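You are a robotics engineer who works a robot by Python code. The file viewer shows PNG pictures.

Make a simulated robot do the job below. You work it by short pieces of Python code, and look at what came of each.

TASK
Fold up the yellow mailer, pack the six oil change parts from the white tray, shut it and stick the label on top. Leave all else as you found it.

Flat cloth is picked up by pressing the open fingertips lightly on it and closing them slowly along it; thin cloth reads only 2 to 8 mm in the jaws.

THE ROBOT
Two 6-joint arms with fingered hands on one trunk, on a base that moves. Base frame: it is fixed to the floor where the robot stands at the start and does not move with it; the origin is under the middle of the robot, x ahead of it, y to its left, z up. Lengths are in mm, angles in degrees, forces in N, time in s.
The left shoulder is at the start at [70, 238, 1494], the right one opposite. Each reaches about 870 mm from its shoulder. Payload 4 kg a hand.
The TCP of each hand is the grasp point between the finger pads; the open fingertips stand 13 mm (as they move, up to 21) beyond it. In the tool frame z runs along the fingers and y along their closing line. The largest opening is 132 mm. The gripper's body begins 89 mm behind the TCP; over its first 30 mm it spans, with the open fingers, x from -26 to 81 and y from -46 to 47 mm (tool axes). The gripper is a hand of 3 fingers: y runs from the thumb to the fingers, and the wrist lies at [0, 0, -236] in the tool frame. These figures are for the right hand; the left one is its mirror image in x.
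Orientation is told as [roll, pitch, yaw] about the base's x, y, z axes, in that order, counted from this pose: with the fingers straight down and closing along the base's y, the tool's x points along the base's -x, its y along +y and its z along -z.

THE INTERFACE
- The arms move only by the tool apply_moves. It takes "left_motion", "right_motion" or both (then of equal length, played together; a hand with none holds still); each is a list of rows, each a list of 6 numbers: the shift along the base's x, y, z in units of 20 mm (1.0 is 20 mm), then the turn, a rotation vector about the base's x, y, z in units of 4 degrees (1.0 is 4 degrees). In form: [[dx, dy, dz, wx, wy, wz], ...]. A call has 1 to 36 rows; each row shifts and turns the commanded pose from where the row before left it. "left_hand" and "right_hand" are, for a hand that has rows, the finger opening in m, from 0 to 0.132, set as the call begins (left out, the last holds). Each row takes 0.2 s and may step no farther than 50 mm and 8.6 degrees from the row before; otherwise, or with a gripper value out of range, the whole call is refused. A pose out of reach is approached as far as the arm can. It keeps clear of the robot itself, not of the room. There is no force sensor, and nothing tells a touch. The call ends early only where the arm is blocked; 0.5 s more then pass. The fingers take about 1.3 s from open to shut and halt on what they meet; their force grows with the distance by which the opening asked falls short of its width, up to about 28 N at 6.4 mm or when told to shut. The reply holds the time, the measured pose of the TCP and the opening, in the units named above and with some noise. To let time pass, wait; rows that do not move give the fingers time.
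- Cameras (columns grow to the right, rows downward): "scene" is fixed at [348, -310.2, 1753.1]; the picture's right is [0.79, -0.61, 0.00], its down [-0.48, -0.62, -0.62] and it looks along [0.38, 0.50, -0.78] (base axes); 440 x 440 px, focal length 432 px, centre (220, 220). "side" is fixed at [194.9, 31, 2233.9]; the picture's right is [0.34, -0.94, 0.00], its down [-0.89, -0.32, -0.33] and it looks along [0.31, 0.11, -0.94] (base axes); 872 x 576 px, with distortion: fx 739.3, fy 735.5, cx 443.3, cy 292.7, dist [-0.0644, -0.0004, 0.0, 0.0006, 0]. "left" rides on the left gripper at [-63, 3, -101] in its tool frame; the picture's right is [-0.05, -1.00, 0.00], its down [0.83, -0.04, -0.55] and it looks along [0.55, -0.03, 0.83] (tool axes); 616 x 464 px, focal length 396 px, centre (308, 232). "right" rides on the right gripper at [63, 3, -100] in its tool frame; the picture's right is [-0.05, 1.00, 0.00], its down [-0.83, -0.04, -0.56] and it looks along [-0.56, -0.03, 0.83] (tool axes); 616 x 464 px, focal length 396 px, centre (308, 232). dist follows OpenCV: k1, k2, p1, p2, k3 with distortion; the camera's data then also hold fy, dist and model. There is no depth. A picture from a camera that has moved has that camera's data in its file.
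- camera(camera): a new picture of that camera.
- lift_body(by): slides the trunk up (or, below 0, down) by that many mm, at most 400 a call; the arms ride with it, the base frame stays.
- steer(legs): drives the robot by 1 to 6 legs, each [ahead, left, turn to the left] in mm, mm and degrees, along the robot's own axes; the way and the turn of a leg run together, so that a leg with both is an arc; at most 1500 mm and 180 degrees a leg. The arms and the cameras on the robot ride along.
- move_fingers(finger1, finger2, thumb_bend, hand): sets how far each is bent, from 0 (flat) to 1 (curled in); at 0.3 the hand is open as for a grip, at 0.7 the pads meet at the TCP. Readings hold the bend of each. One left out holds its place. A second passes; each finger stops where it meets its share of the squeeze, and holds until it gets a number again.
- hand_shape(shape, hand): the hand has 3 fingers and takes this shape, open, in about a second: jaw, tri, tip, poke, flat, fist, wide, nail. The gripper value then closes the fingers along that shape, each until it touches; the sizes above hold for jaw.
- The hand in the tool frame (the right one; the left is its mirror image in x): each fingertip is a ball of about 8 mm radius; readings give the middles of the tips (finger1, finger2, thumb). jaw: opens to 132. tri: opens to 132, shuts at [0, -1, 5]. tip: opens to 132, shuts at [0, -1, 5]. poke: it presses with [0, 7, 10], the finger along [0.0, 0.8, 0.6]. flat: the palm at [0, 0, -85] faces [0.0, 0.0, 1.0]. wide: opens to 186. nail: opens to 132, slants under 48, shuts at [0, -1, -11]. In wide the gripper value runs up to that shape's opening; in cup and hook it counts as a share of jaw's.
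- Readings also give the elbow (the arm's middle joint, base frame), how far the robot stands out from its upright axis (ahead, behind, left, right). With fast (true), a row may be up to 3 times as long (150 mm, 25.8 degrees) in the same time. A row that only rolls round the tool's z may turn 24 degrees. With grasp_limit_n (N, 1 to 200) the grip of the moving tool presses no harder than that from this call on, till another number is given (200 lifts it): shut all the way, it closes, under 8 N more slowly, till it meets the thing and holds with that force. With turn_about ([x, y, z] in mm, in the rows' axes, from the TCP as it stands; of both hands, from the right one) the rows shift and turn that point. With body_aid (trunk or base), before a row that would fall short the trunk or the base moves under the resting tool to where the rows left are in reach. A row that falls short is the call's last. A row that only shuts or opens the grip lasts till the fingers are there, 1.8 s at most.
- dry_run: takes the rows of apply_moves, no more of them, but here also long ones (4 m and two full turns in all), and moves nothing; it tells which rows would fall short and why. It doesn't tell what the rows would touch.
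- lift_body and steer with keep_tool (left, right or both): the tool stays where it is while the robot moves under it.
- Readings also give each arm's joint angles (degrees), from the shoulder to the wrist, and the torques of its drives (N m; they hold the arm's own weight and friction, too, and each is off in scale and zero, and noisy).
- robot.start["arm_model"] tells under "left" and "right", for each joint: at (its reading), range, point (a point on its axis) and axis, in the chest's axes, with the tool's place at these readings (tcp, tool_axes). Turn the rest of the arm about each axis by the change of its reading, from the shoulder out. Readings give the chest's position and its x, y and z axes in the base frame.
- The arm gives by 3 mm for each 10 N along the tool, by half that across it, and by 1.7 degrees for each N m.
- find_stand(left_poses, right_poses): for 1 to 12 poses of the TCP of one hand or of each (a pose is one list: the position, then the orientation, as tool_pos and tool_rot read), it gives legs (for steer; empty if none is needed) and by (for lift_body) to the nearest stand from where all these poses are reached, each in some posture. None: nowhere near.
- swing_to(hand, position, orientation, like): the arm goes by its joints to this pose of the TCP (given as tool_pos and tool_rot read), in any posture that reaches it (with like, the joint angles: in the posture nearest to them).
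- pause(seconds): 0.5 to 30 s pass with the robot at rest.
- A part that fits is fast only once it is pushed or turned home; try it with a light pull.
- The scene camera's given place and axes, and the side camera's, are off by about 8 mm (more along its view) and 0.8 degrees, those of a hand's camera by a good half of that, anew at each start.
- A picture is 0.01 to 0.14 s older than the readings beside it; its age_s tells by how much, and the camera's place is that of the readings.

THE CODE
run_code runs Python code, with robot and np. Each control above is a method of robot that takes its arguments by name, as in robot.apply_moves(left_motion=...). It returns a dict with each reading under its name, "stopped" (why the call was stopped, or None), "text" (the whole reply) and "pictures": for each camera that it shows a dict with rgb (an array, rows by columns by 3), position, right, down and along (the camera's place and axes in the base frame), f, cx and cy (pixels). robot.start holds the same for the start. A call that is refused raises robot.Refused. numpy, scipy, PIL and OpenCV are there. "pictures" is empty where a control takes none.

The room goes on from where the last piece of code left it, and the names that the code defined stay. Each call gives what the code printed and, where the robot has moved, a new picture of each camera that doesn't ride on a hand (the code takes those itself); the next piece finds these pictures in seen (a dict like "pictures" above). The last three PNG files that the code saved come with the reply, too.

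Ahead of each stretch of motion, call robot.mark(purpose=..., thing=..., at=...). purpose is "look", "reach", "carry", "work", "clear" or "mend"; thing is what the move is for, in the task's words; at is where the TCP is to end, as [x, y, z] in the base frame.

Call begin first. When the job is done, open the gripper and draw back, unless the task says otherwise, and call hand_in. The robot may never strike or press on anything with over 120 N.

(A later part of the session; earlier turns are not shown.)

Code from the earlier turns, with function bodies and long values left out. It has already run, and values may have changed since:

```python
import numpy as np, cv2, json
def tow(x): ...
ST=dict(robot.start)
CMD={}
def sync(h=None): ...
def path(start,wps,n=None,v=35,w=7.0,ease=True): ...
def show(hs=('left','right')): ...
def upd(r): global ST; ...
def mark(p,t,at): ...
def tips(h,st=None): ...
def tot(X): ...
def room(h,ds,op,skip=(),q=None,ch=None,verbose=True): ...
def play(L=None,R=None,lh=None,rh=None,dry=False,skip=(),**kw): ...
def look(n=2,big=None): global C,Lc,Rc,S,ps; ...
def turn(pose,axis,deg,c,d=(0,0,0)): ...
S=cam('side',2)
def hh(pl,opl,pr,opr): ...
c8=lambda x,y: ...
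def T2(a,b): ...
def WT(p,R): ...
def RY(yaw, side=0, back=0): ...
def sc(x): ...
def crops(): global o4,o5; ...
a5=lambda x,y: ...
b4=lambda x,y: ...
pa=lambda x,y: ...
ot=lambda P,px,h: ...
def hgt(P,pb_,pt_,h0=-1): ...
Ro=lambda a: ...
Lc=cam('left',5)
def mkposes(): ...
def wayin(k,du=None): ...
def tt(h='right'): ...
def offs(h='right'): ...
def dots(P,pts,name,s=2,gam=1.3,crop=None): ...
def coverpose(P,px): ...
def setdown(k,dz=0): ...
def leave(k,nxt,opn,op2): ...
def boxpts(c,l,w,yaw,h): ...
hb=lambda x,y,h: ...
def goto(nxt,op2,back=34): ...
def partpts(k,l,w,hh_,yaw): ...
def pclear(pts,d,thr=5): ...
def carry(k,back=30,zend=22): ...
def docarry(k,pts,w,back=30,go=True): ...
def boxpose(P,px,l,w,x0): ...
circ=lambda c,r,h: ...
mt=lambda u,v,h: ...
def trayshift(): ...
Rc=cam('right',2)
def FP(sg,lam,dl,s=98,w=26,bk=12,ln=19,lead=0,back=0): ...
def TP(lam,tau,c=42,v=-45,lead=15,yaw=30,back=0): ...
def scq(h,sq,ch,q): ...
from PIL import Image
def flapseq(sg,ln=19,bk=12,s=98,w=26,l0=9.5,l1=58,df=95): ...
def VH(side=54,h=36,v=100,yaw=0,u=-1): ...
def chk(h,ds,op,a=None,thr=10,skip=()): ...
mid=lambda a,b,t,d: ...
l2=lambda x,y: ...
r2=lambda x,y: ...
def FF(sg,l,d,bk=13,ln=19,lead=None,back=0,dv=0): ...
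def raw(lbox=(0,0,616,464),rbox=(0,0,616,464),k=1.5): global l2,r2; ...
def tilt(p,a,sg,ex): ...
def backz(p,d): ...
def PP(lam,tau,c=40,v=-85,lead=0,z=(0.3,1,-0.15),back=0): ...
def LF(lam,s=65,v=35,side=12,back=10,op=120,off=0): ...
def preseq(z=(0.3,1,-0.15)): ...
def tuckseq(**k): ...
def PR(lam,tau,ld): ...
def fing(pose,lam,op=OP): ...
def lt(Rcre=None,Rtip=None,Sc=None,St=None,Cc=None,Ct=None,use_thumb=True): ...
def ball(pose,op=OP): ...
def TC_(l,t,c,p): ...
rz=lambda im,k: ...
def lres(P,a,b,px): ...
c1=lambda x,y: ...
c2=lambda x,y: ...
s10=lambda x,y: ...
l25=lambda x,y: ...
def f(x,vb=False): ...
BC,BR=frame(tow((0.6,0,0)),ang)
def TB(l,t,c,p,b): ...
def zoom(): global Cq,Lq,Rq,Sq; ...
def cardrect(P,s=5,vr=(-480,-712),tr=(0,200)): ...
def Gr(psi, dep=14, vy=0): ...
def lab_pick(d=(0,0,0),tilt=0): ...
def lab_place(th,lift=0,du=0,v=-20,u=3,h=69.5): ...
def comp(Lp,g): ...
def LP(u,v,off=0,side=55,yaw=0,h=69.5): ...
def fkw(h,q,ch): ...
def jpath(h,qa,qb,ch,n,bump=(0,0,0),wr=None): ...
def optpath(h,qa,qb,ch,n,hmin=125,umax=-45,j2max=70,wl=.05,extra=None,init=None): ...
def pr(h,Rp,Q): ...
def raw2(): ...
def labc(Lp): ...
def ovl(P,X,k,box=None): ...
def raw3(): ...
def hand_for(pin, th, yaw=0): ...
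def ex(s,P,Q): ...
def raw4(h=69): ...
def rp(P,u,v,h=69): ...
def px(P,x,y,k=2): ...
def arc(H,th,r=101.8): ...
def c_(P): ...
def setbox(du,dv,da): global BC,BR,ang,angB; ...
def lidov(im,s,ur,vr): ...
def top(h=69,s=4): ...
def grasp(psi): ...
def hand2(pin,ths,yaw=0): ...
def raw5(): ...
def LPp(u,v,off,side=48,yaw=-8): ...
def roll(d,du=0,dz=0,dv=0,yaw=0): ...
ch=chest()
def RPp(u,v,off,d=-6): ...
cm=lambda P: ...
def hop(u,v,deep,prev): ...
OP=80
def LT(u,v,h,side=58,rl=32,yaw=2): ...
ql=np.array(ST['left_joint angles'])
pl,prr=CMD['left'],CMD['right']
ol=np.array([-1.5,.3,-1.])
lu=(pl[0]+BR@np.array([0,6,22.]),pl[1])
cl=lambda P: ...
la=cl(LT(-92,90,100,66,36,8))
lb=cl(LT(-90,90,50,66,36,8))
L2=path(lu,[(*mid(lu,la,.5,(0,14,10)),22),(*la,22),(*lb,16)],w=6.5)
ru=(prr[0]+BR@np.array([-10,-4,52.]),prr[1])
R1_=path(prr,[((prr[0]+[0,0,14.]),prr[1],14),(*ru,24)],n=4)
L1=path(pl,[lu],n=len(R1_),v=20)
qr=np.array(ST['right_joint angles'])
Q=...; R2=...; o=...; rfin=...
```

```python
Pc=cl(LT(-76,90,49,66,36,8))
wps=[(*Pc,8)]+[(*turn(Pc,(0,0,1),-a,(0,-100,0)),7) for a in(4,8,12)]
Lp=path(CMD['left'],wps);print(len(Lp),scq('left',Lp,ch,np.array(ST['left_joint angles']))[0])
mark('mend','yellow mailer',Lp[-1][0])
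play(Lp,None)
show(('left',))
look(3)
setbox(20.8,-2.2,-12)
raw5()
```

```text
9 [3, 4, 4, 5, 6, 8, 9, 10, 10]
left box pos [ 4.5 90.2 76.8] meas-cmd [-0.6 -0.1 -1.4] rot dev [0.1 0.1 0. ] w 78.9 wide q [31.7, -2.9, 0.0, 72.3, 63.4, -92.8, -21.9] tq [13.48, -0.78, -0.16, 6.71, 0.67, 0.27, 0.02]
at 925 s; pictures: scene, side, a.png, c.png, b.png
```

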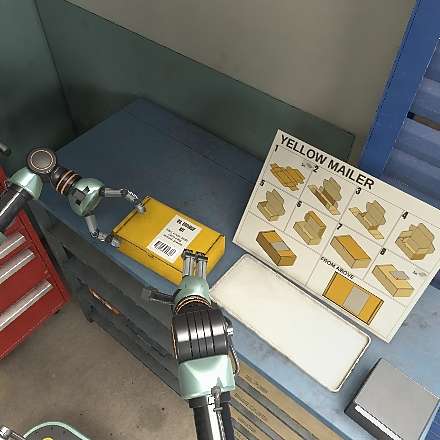

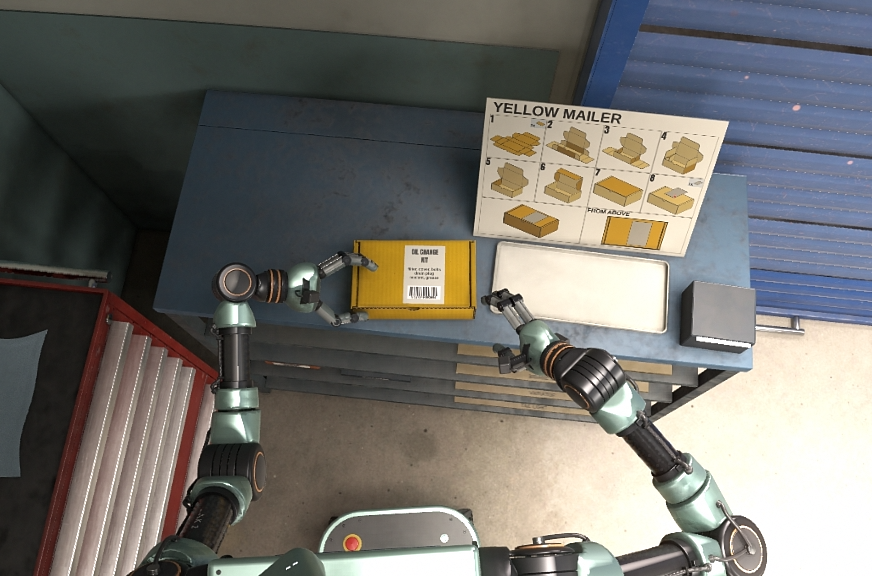

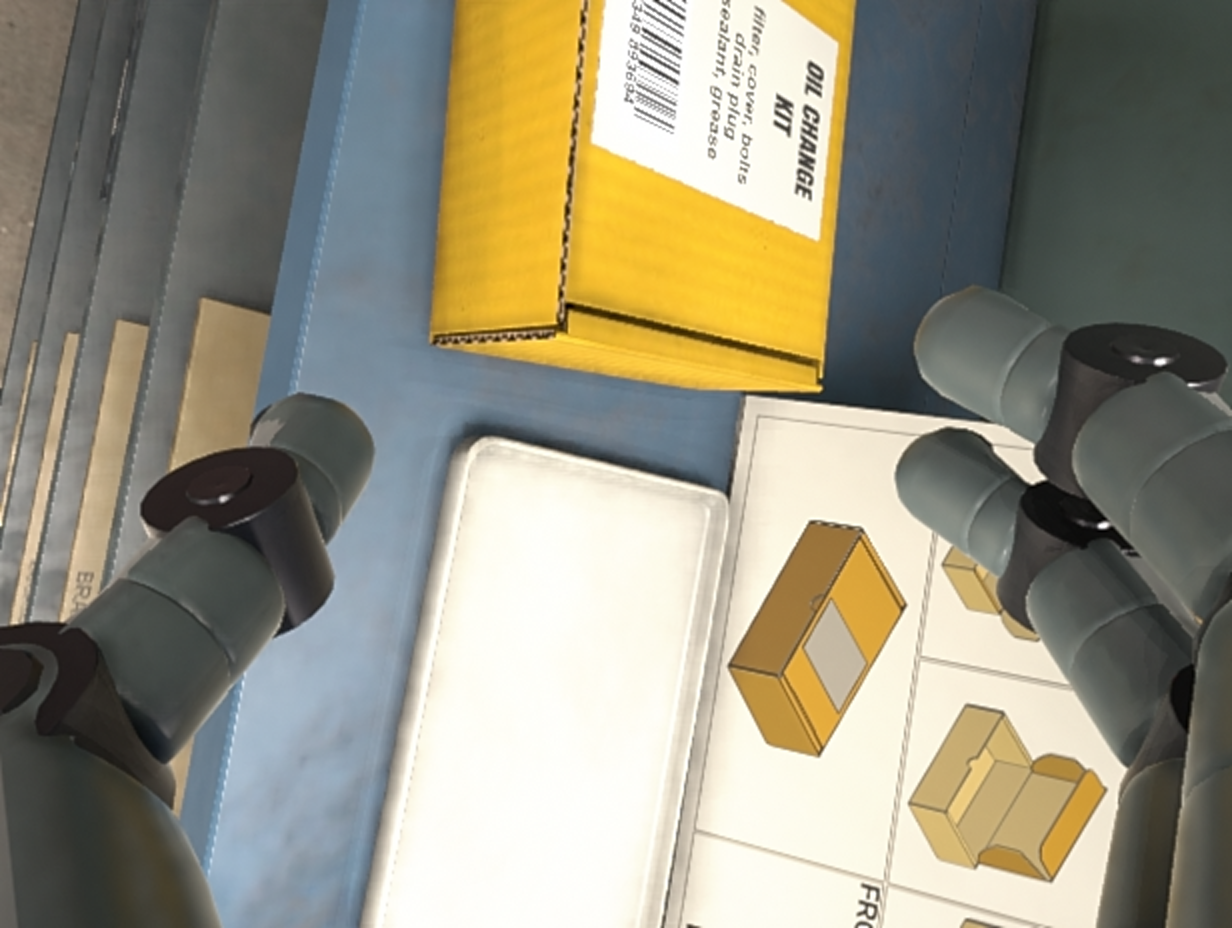

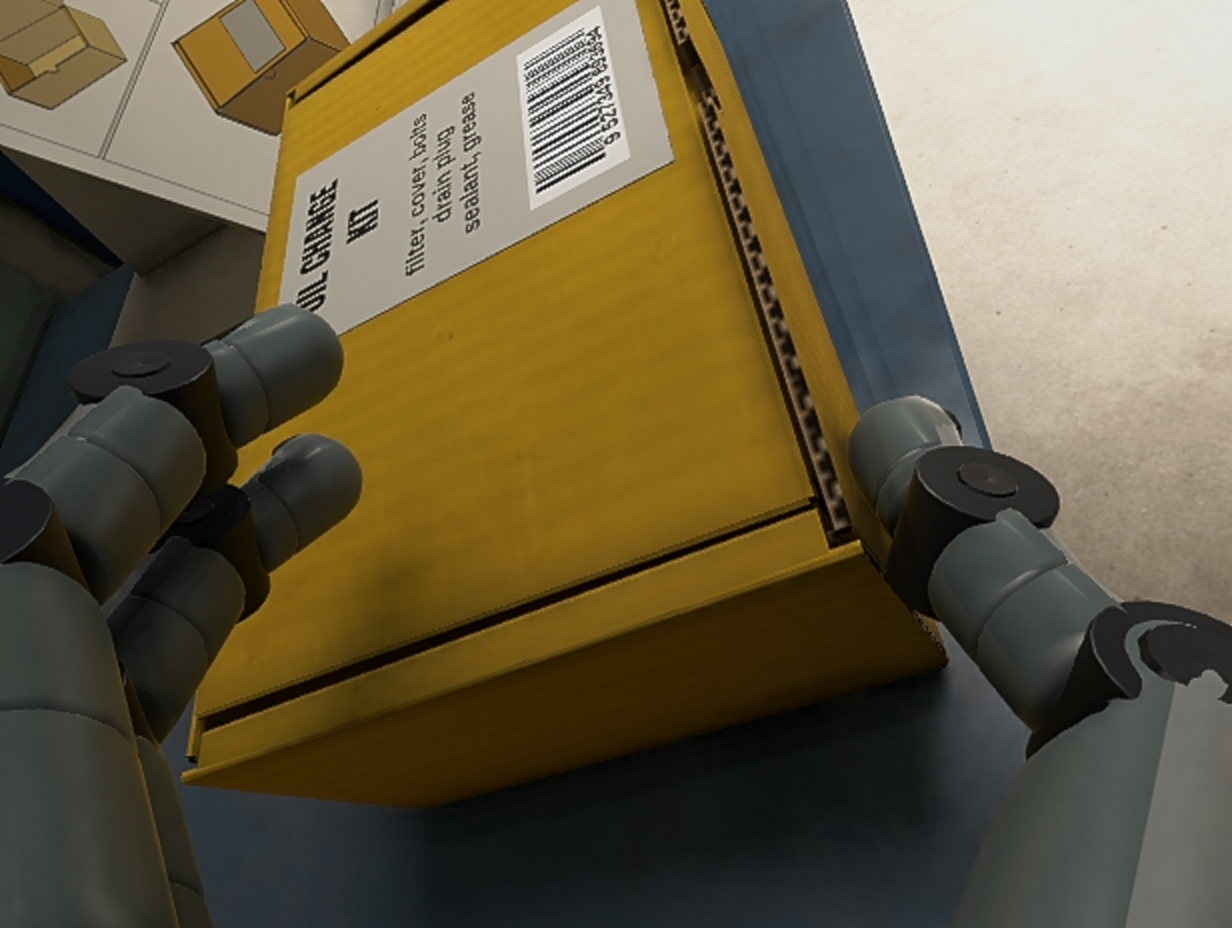

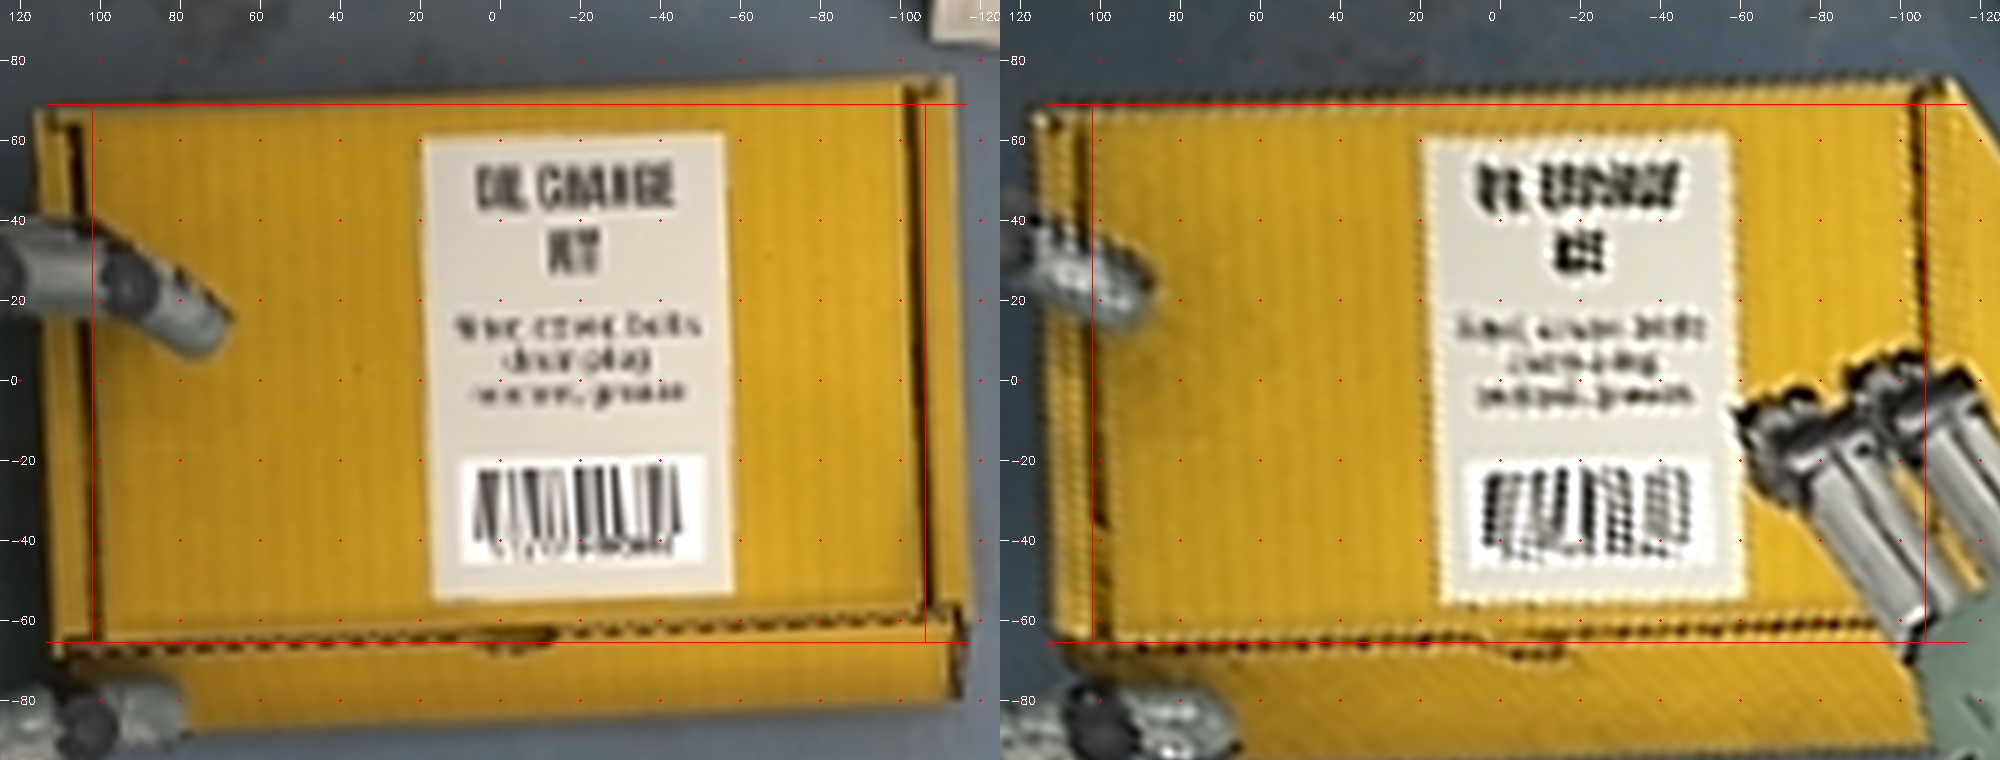

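```python
setbox(2.5,1,2.3)
pl=CMD['left']
w1=(pl[0]+BR@np.array([-12,4,4.]),pl[1]);w2=(pl[0]+BR@np.array([-55,75,50.]),pl[1])
Lp=path(pl,[(*w1,9),(*w2,25)]);print(scq('left',Lp,ch,np.array(ST['left_joint angles']))[0]);chk('left',Lp,OP,thr=9);print(room('left',Lp,OP))
mark('clear','yellow mailer',w2[0]+[0,0,120])
play(Lp,None)
r=upd(robot.lift_body(by=120));sync();show()
upd(robot.pause(seconds=1.0))
look(4)
Image.fromarray(top()).save('b.png')
Image.fromarray(np.hstack([rz(Lc['rgb'],1.5),rz(Rc['rgb'],1.5)])).save('c.png')
S0=robot.start['pictures']['side']['rgb'];Image.fromarray(np.vstack([S0,S['rgb']])).save('a.png')
print([tot(tow((u,v,0)))[:2].round().tolist() for u,v in((-68,113.5),(69,113.5),(69,-116.5),(-68,-116.5))])
```

```text
[10, 10, 12, 14, 16, 17, 17]
left [(0, ['F:Ttip 1', 'tuck:Ttip 5', 'eFL:T2 3', 'oL:T2 1', 'iL:T2 5']), (1, ['F:Ttip 8', 'oL:T2 8'])]
left room {}
{}
left box pos [-88.1 162.6 248.5] meas-cmd [0. 0. 0.] rot dev [0. 0. 0.] w 79.8 wide q [25.2, 9.4, 0.0, 91.6, 76.8, -98.3, -10.3] tq [12.5, 1.93, -0.13, 6.2, 0.74, 0.19, 0.03]
right box pos [-124.4 -144.6  283.2] meas-cmd [0. 0. 0.] rot dev [0. 0. 0.] w 79.7 wide q [-1.9, 61.9, 0.0, 134.2, 68.4, -57.9, 22.3] tq [6.81, 10.15, -0.31, 2.65, -0.03, 0.74, 0.03]
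[[-154.0, -72.0], [-18.0, -57.0], [7.0, -286.0], [-129.0, -300.0]]
at 930 s; pictures: scene, side, b.png, c.png, a.png
```

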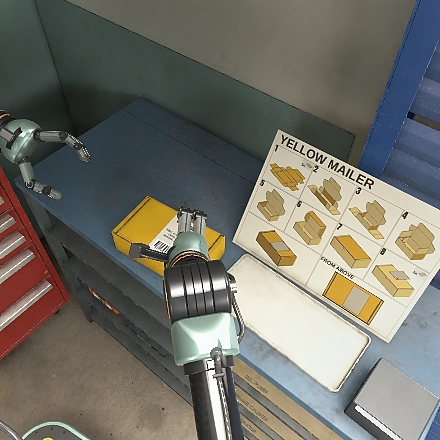

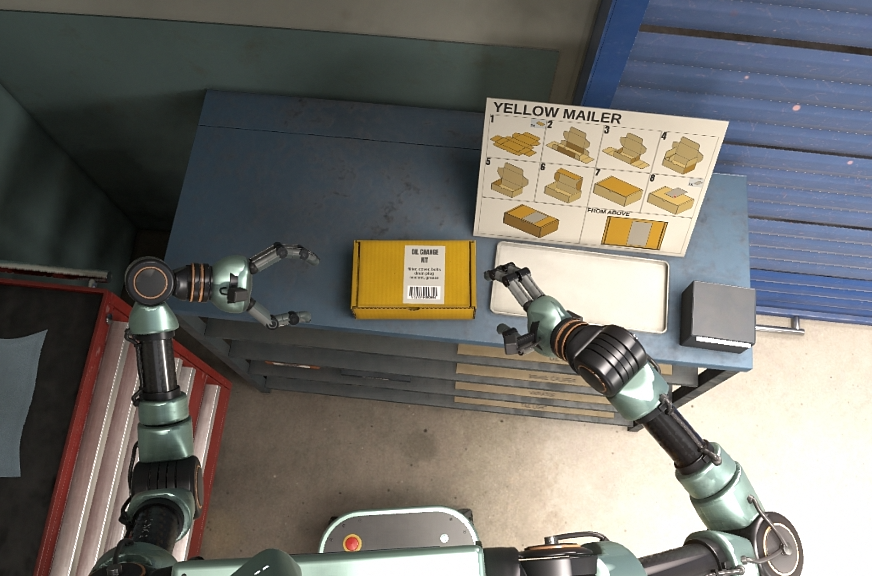

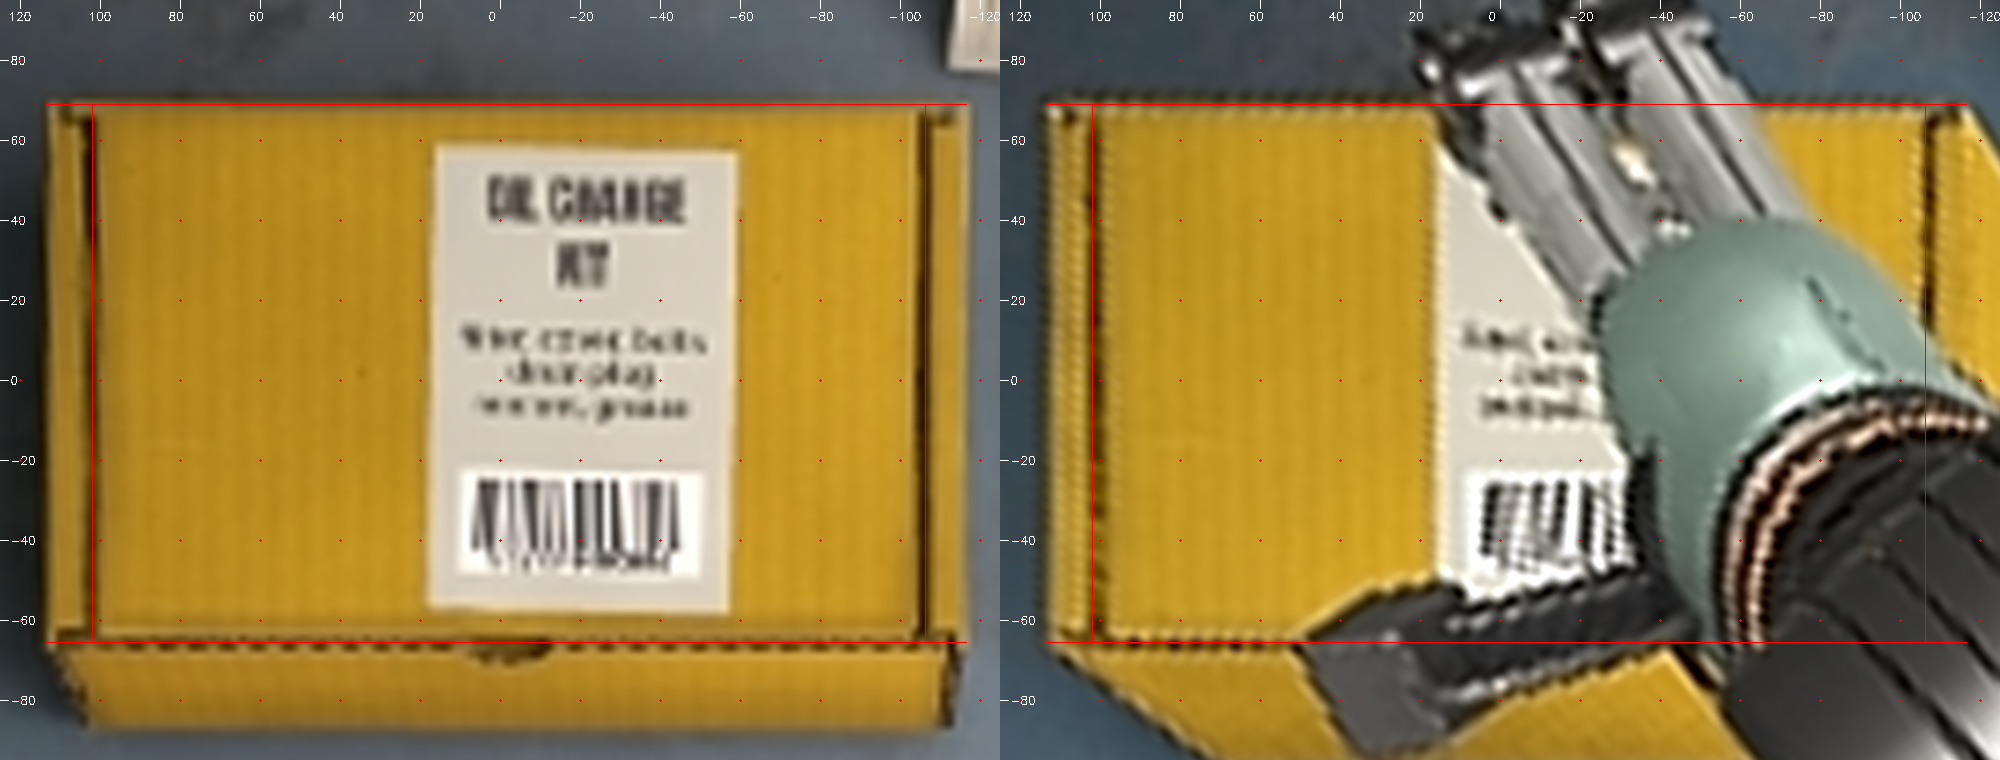

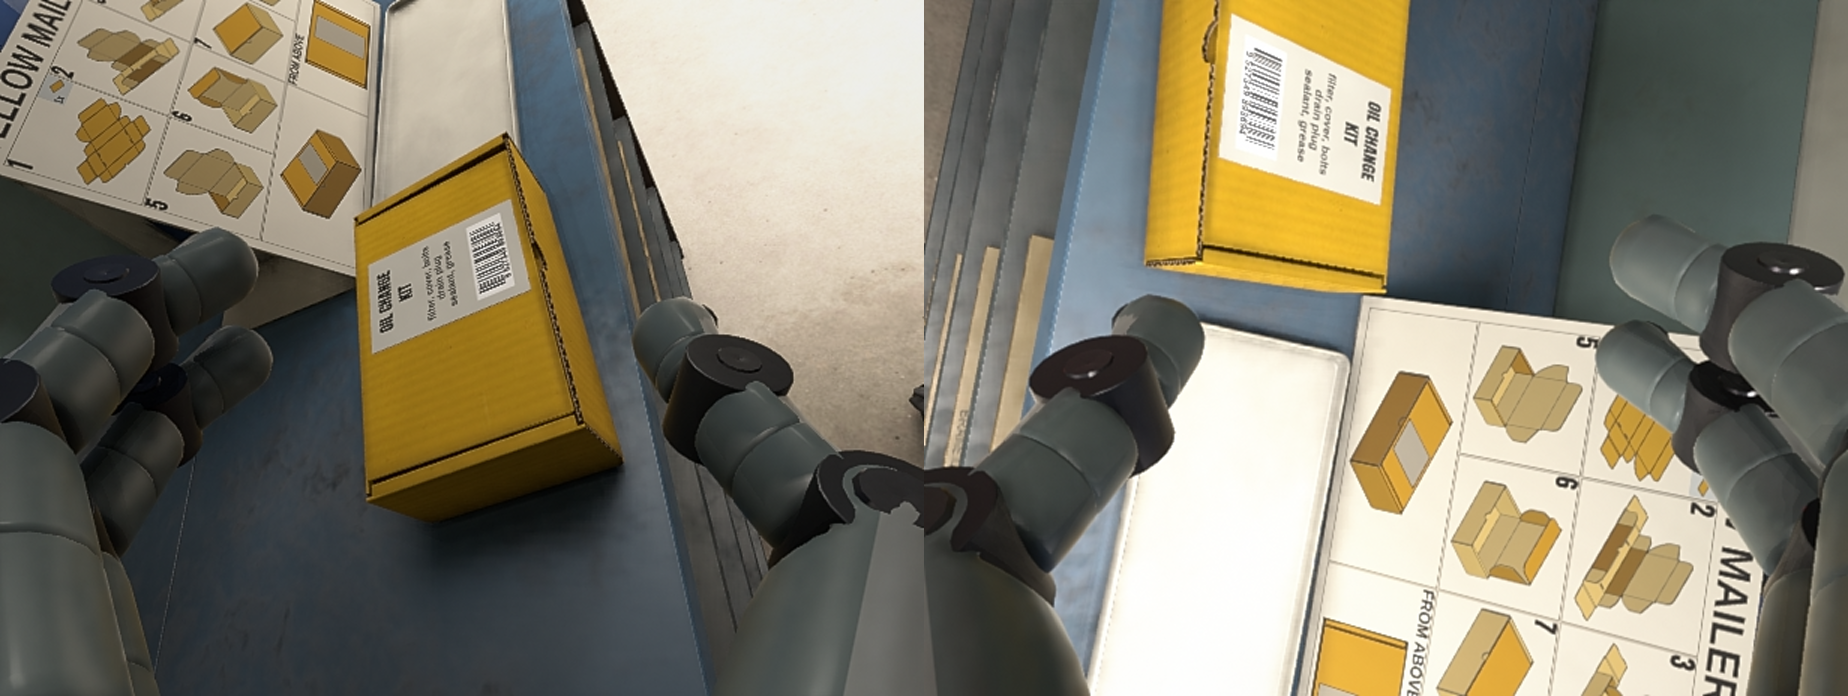

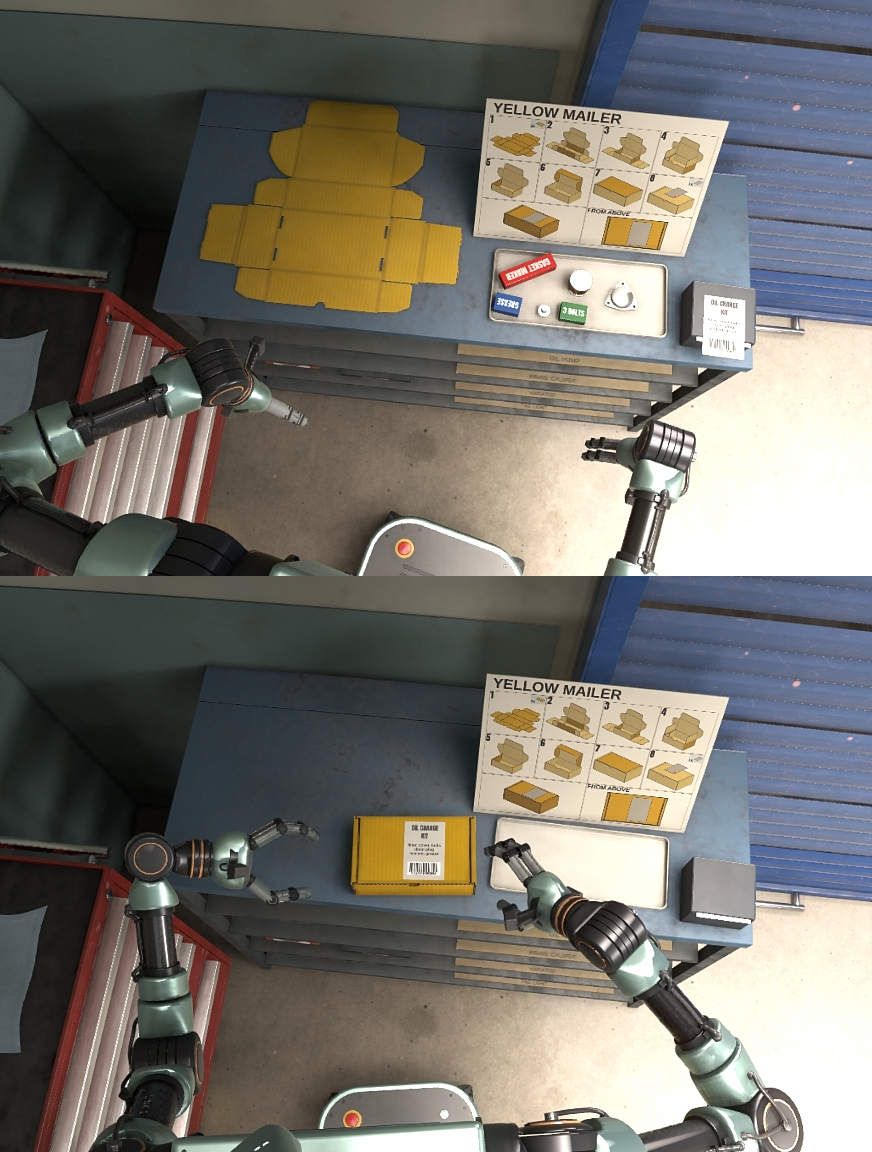

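Request:
hand_in()

```text
Handed in.
```

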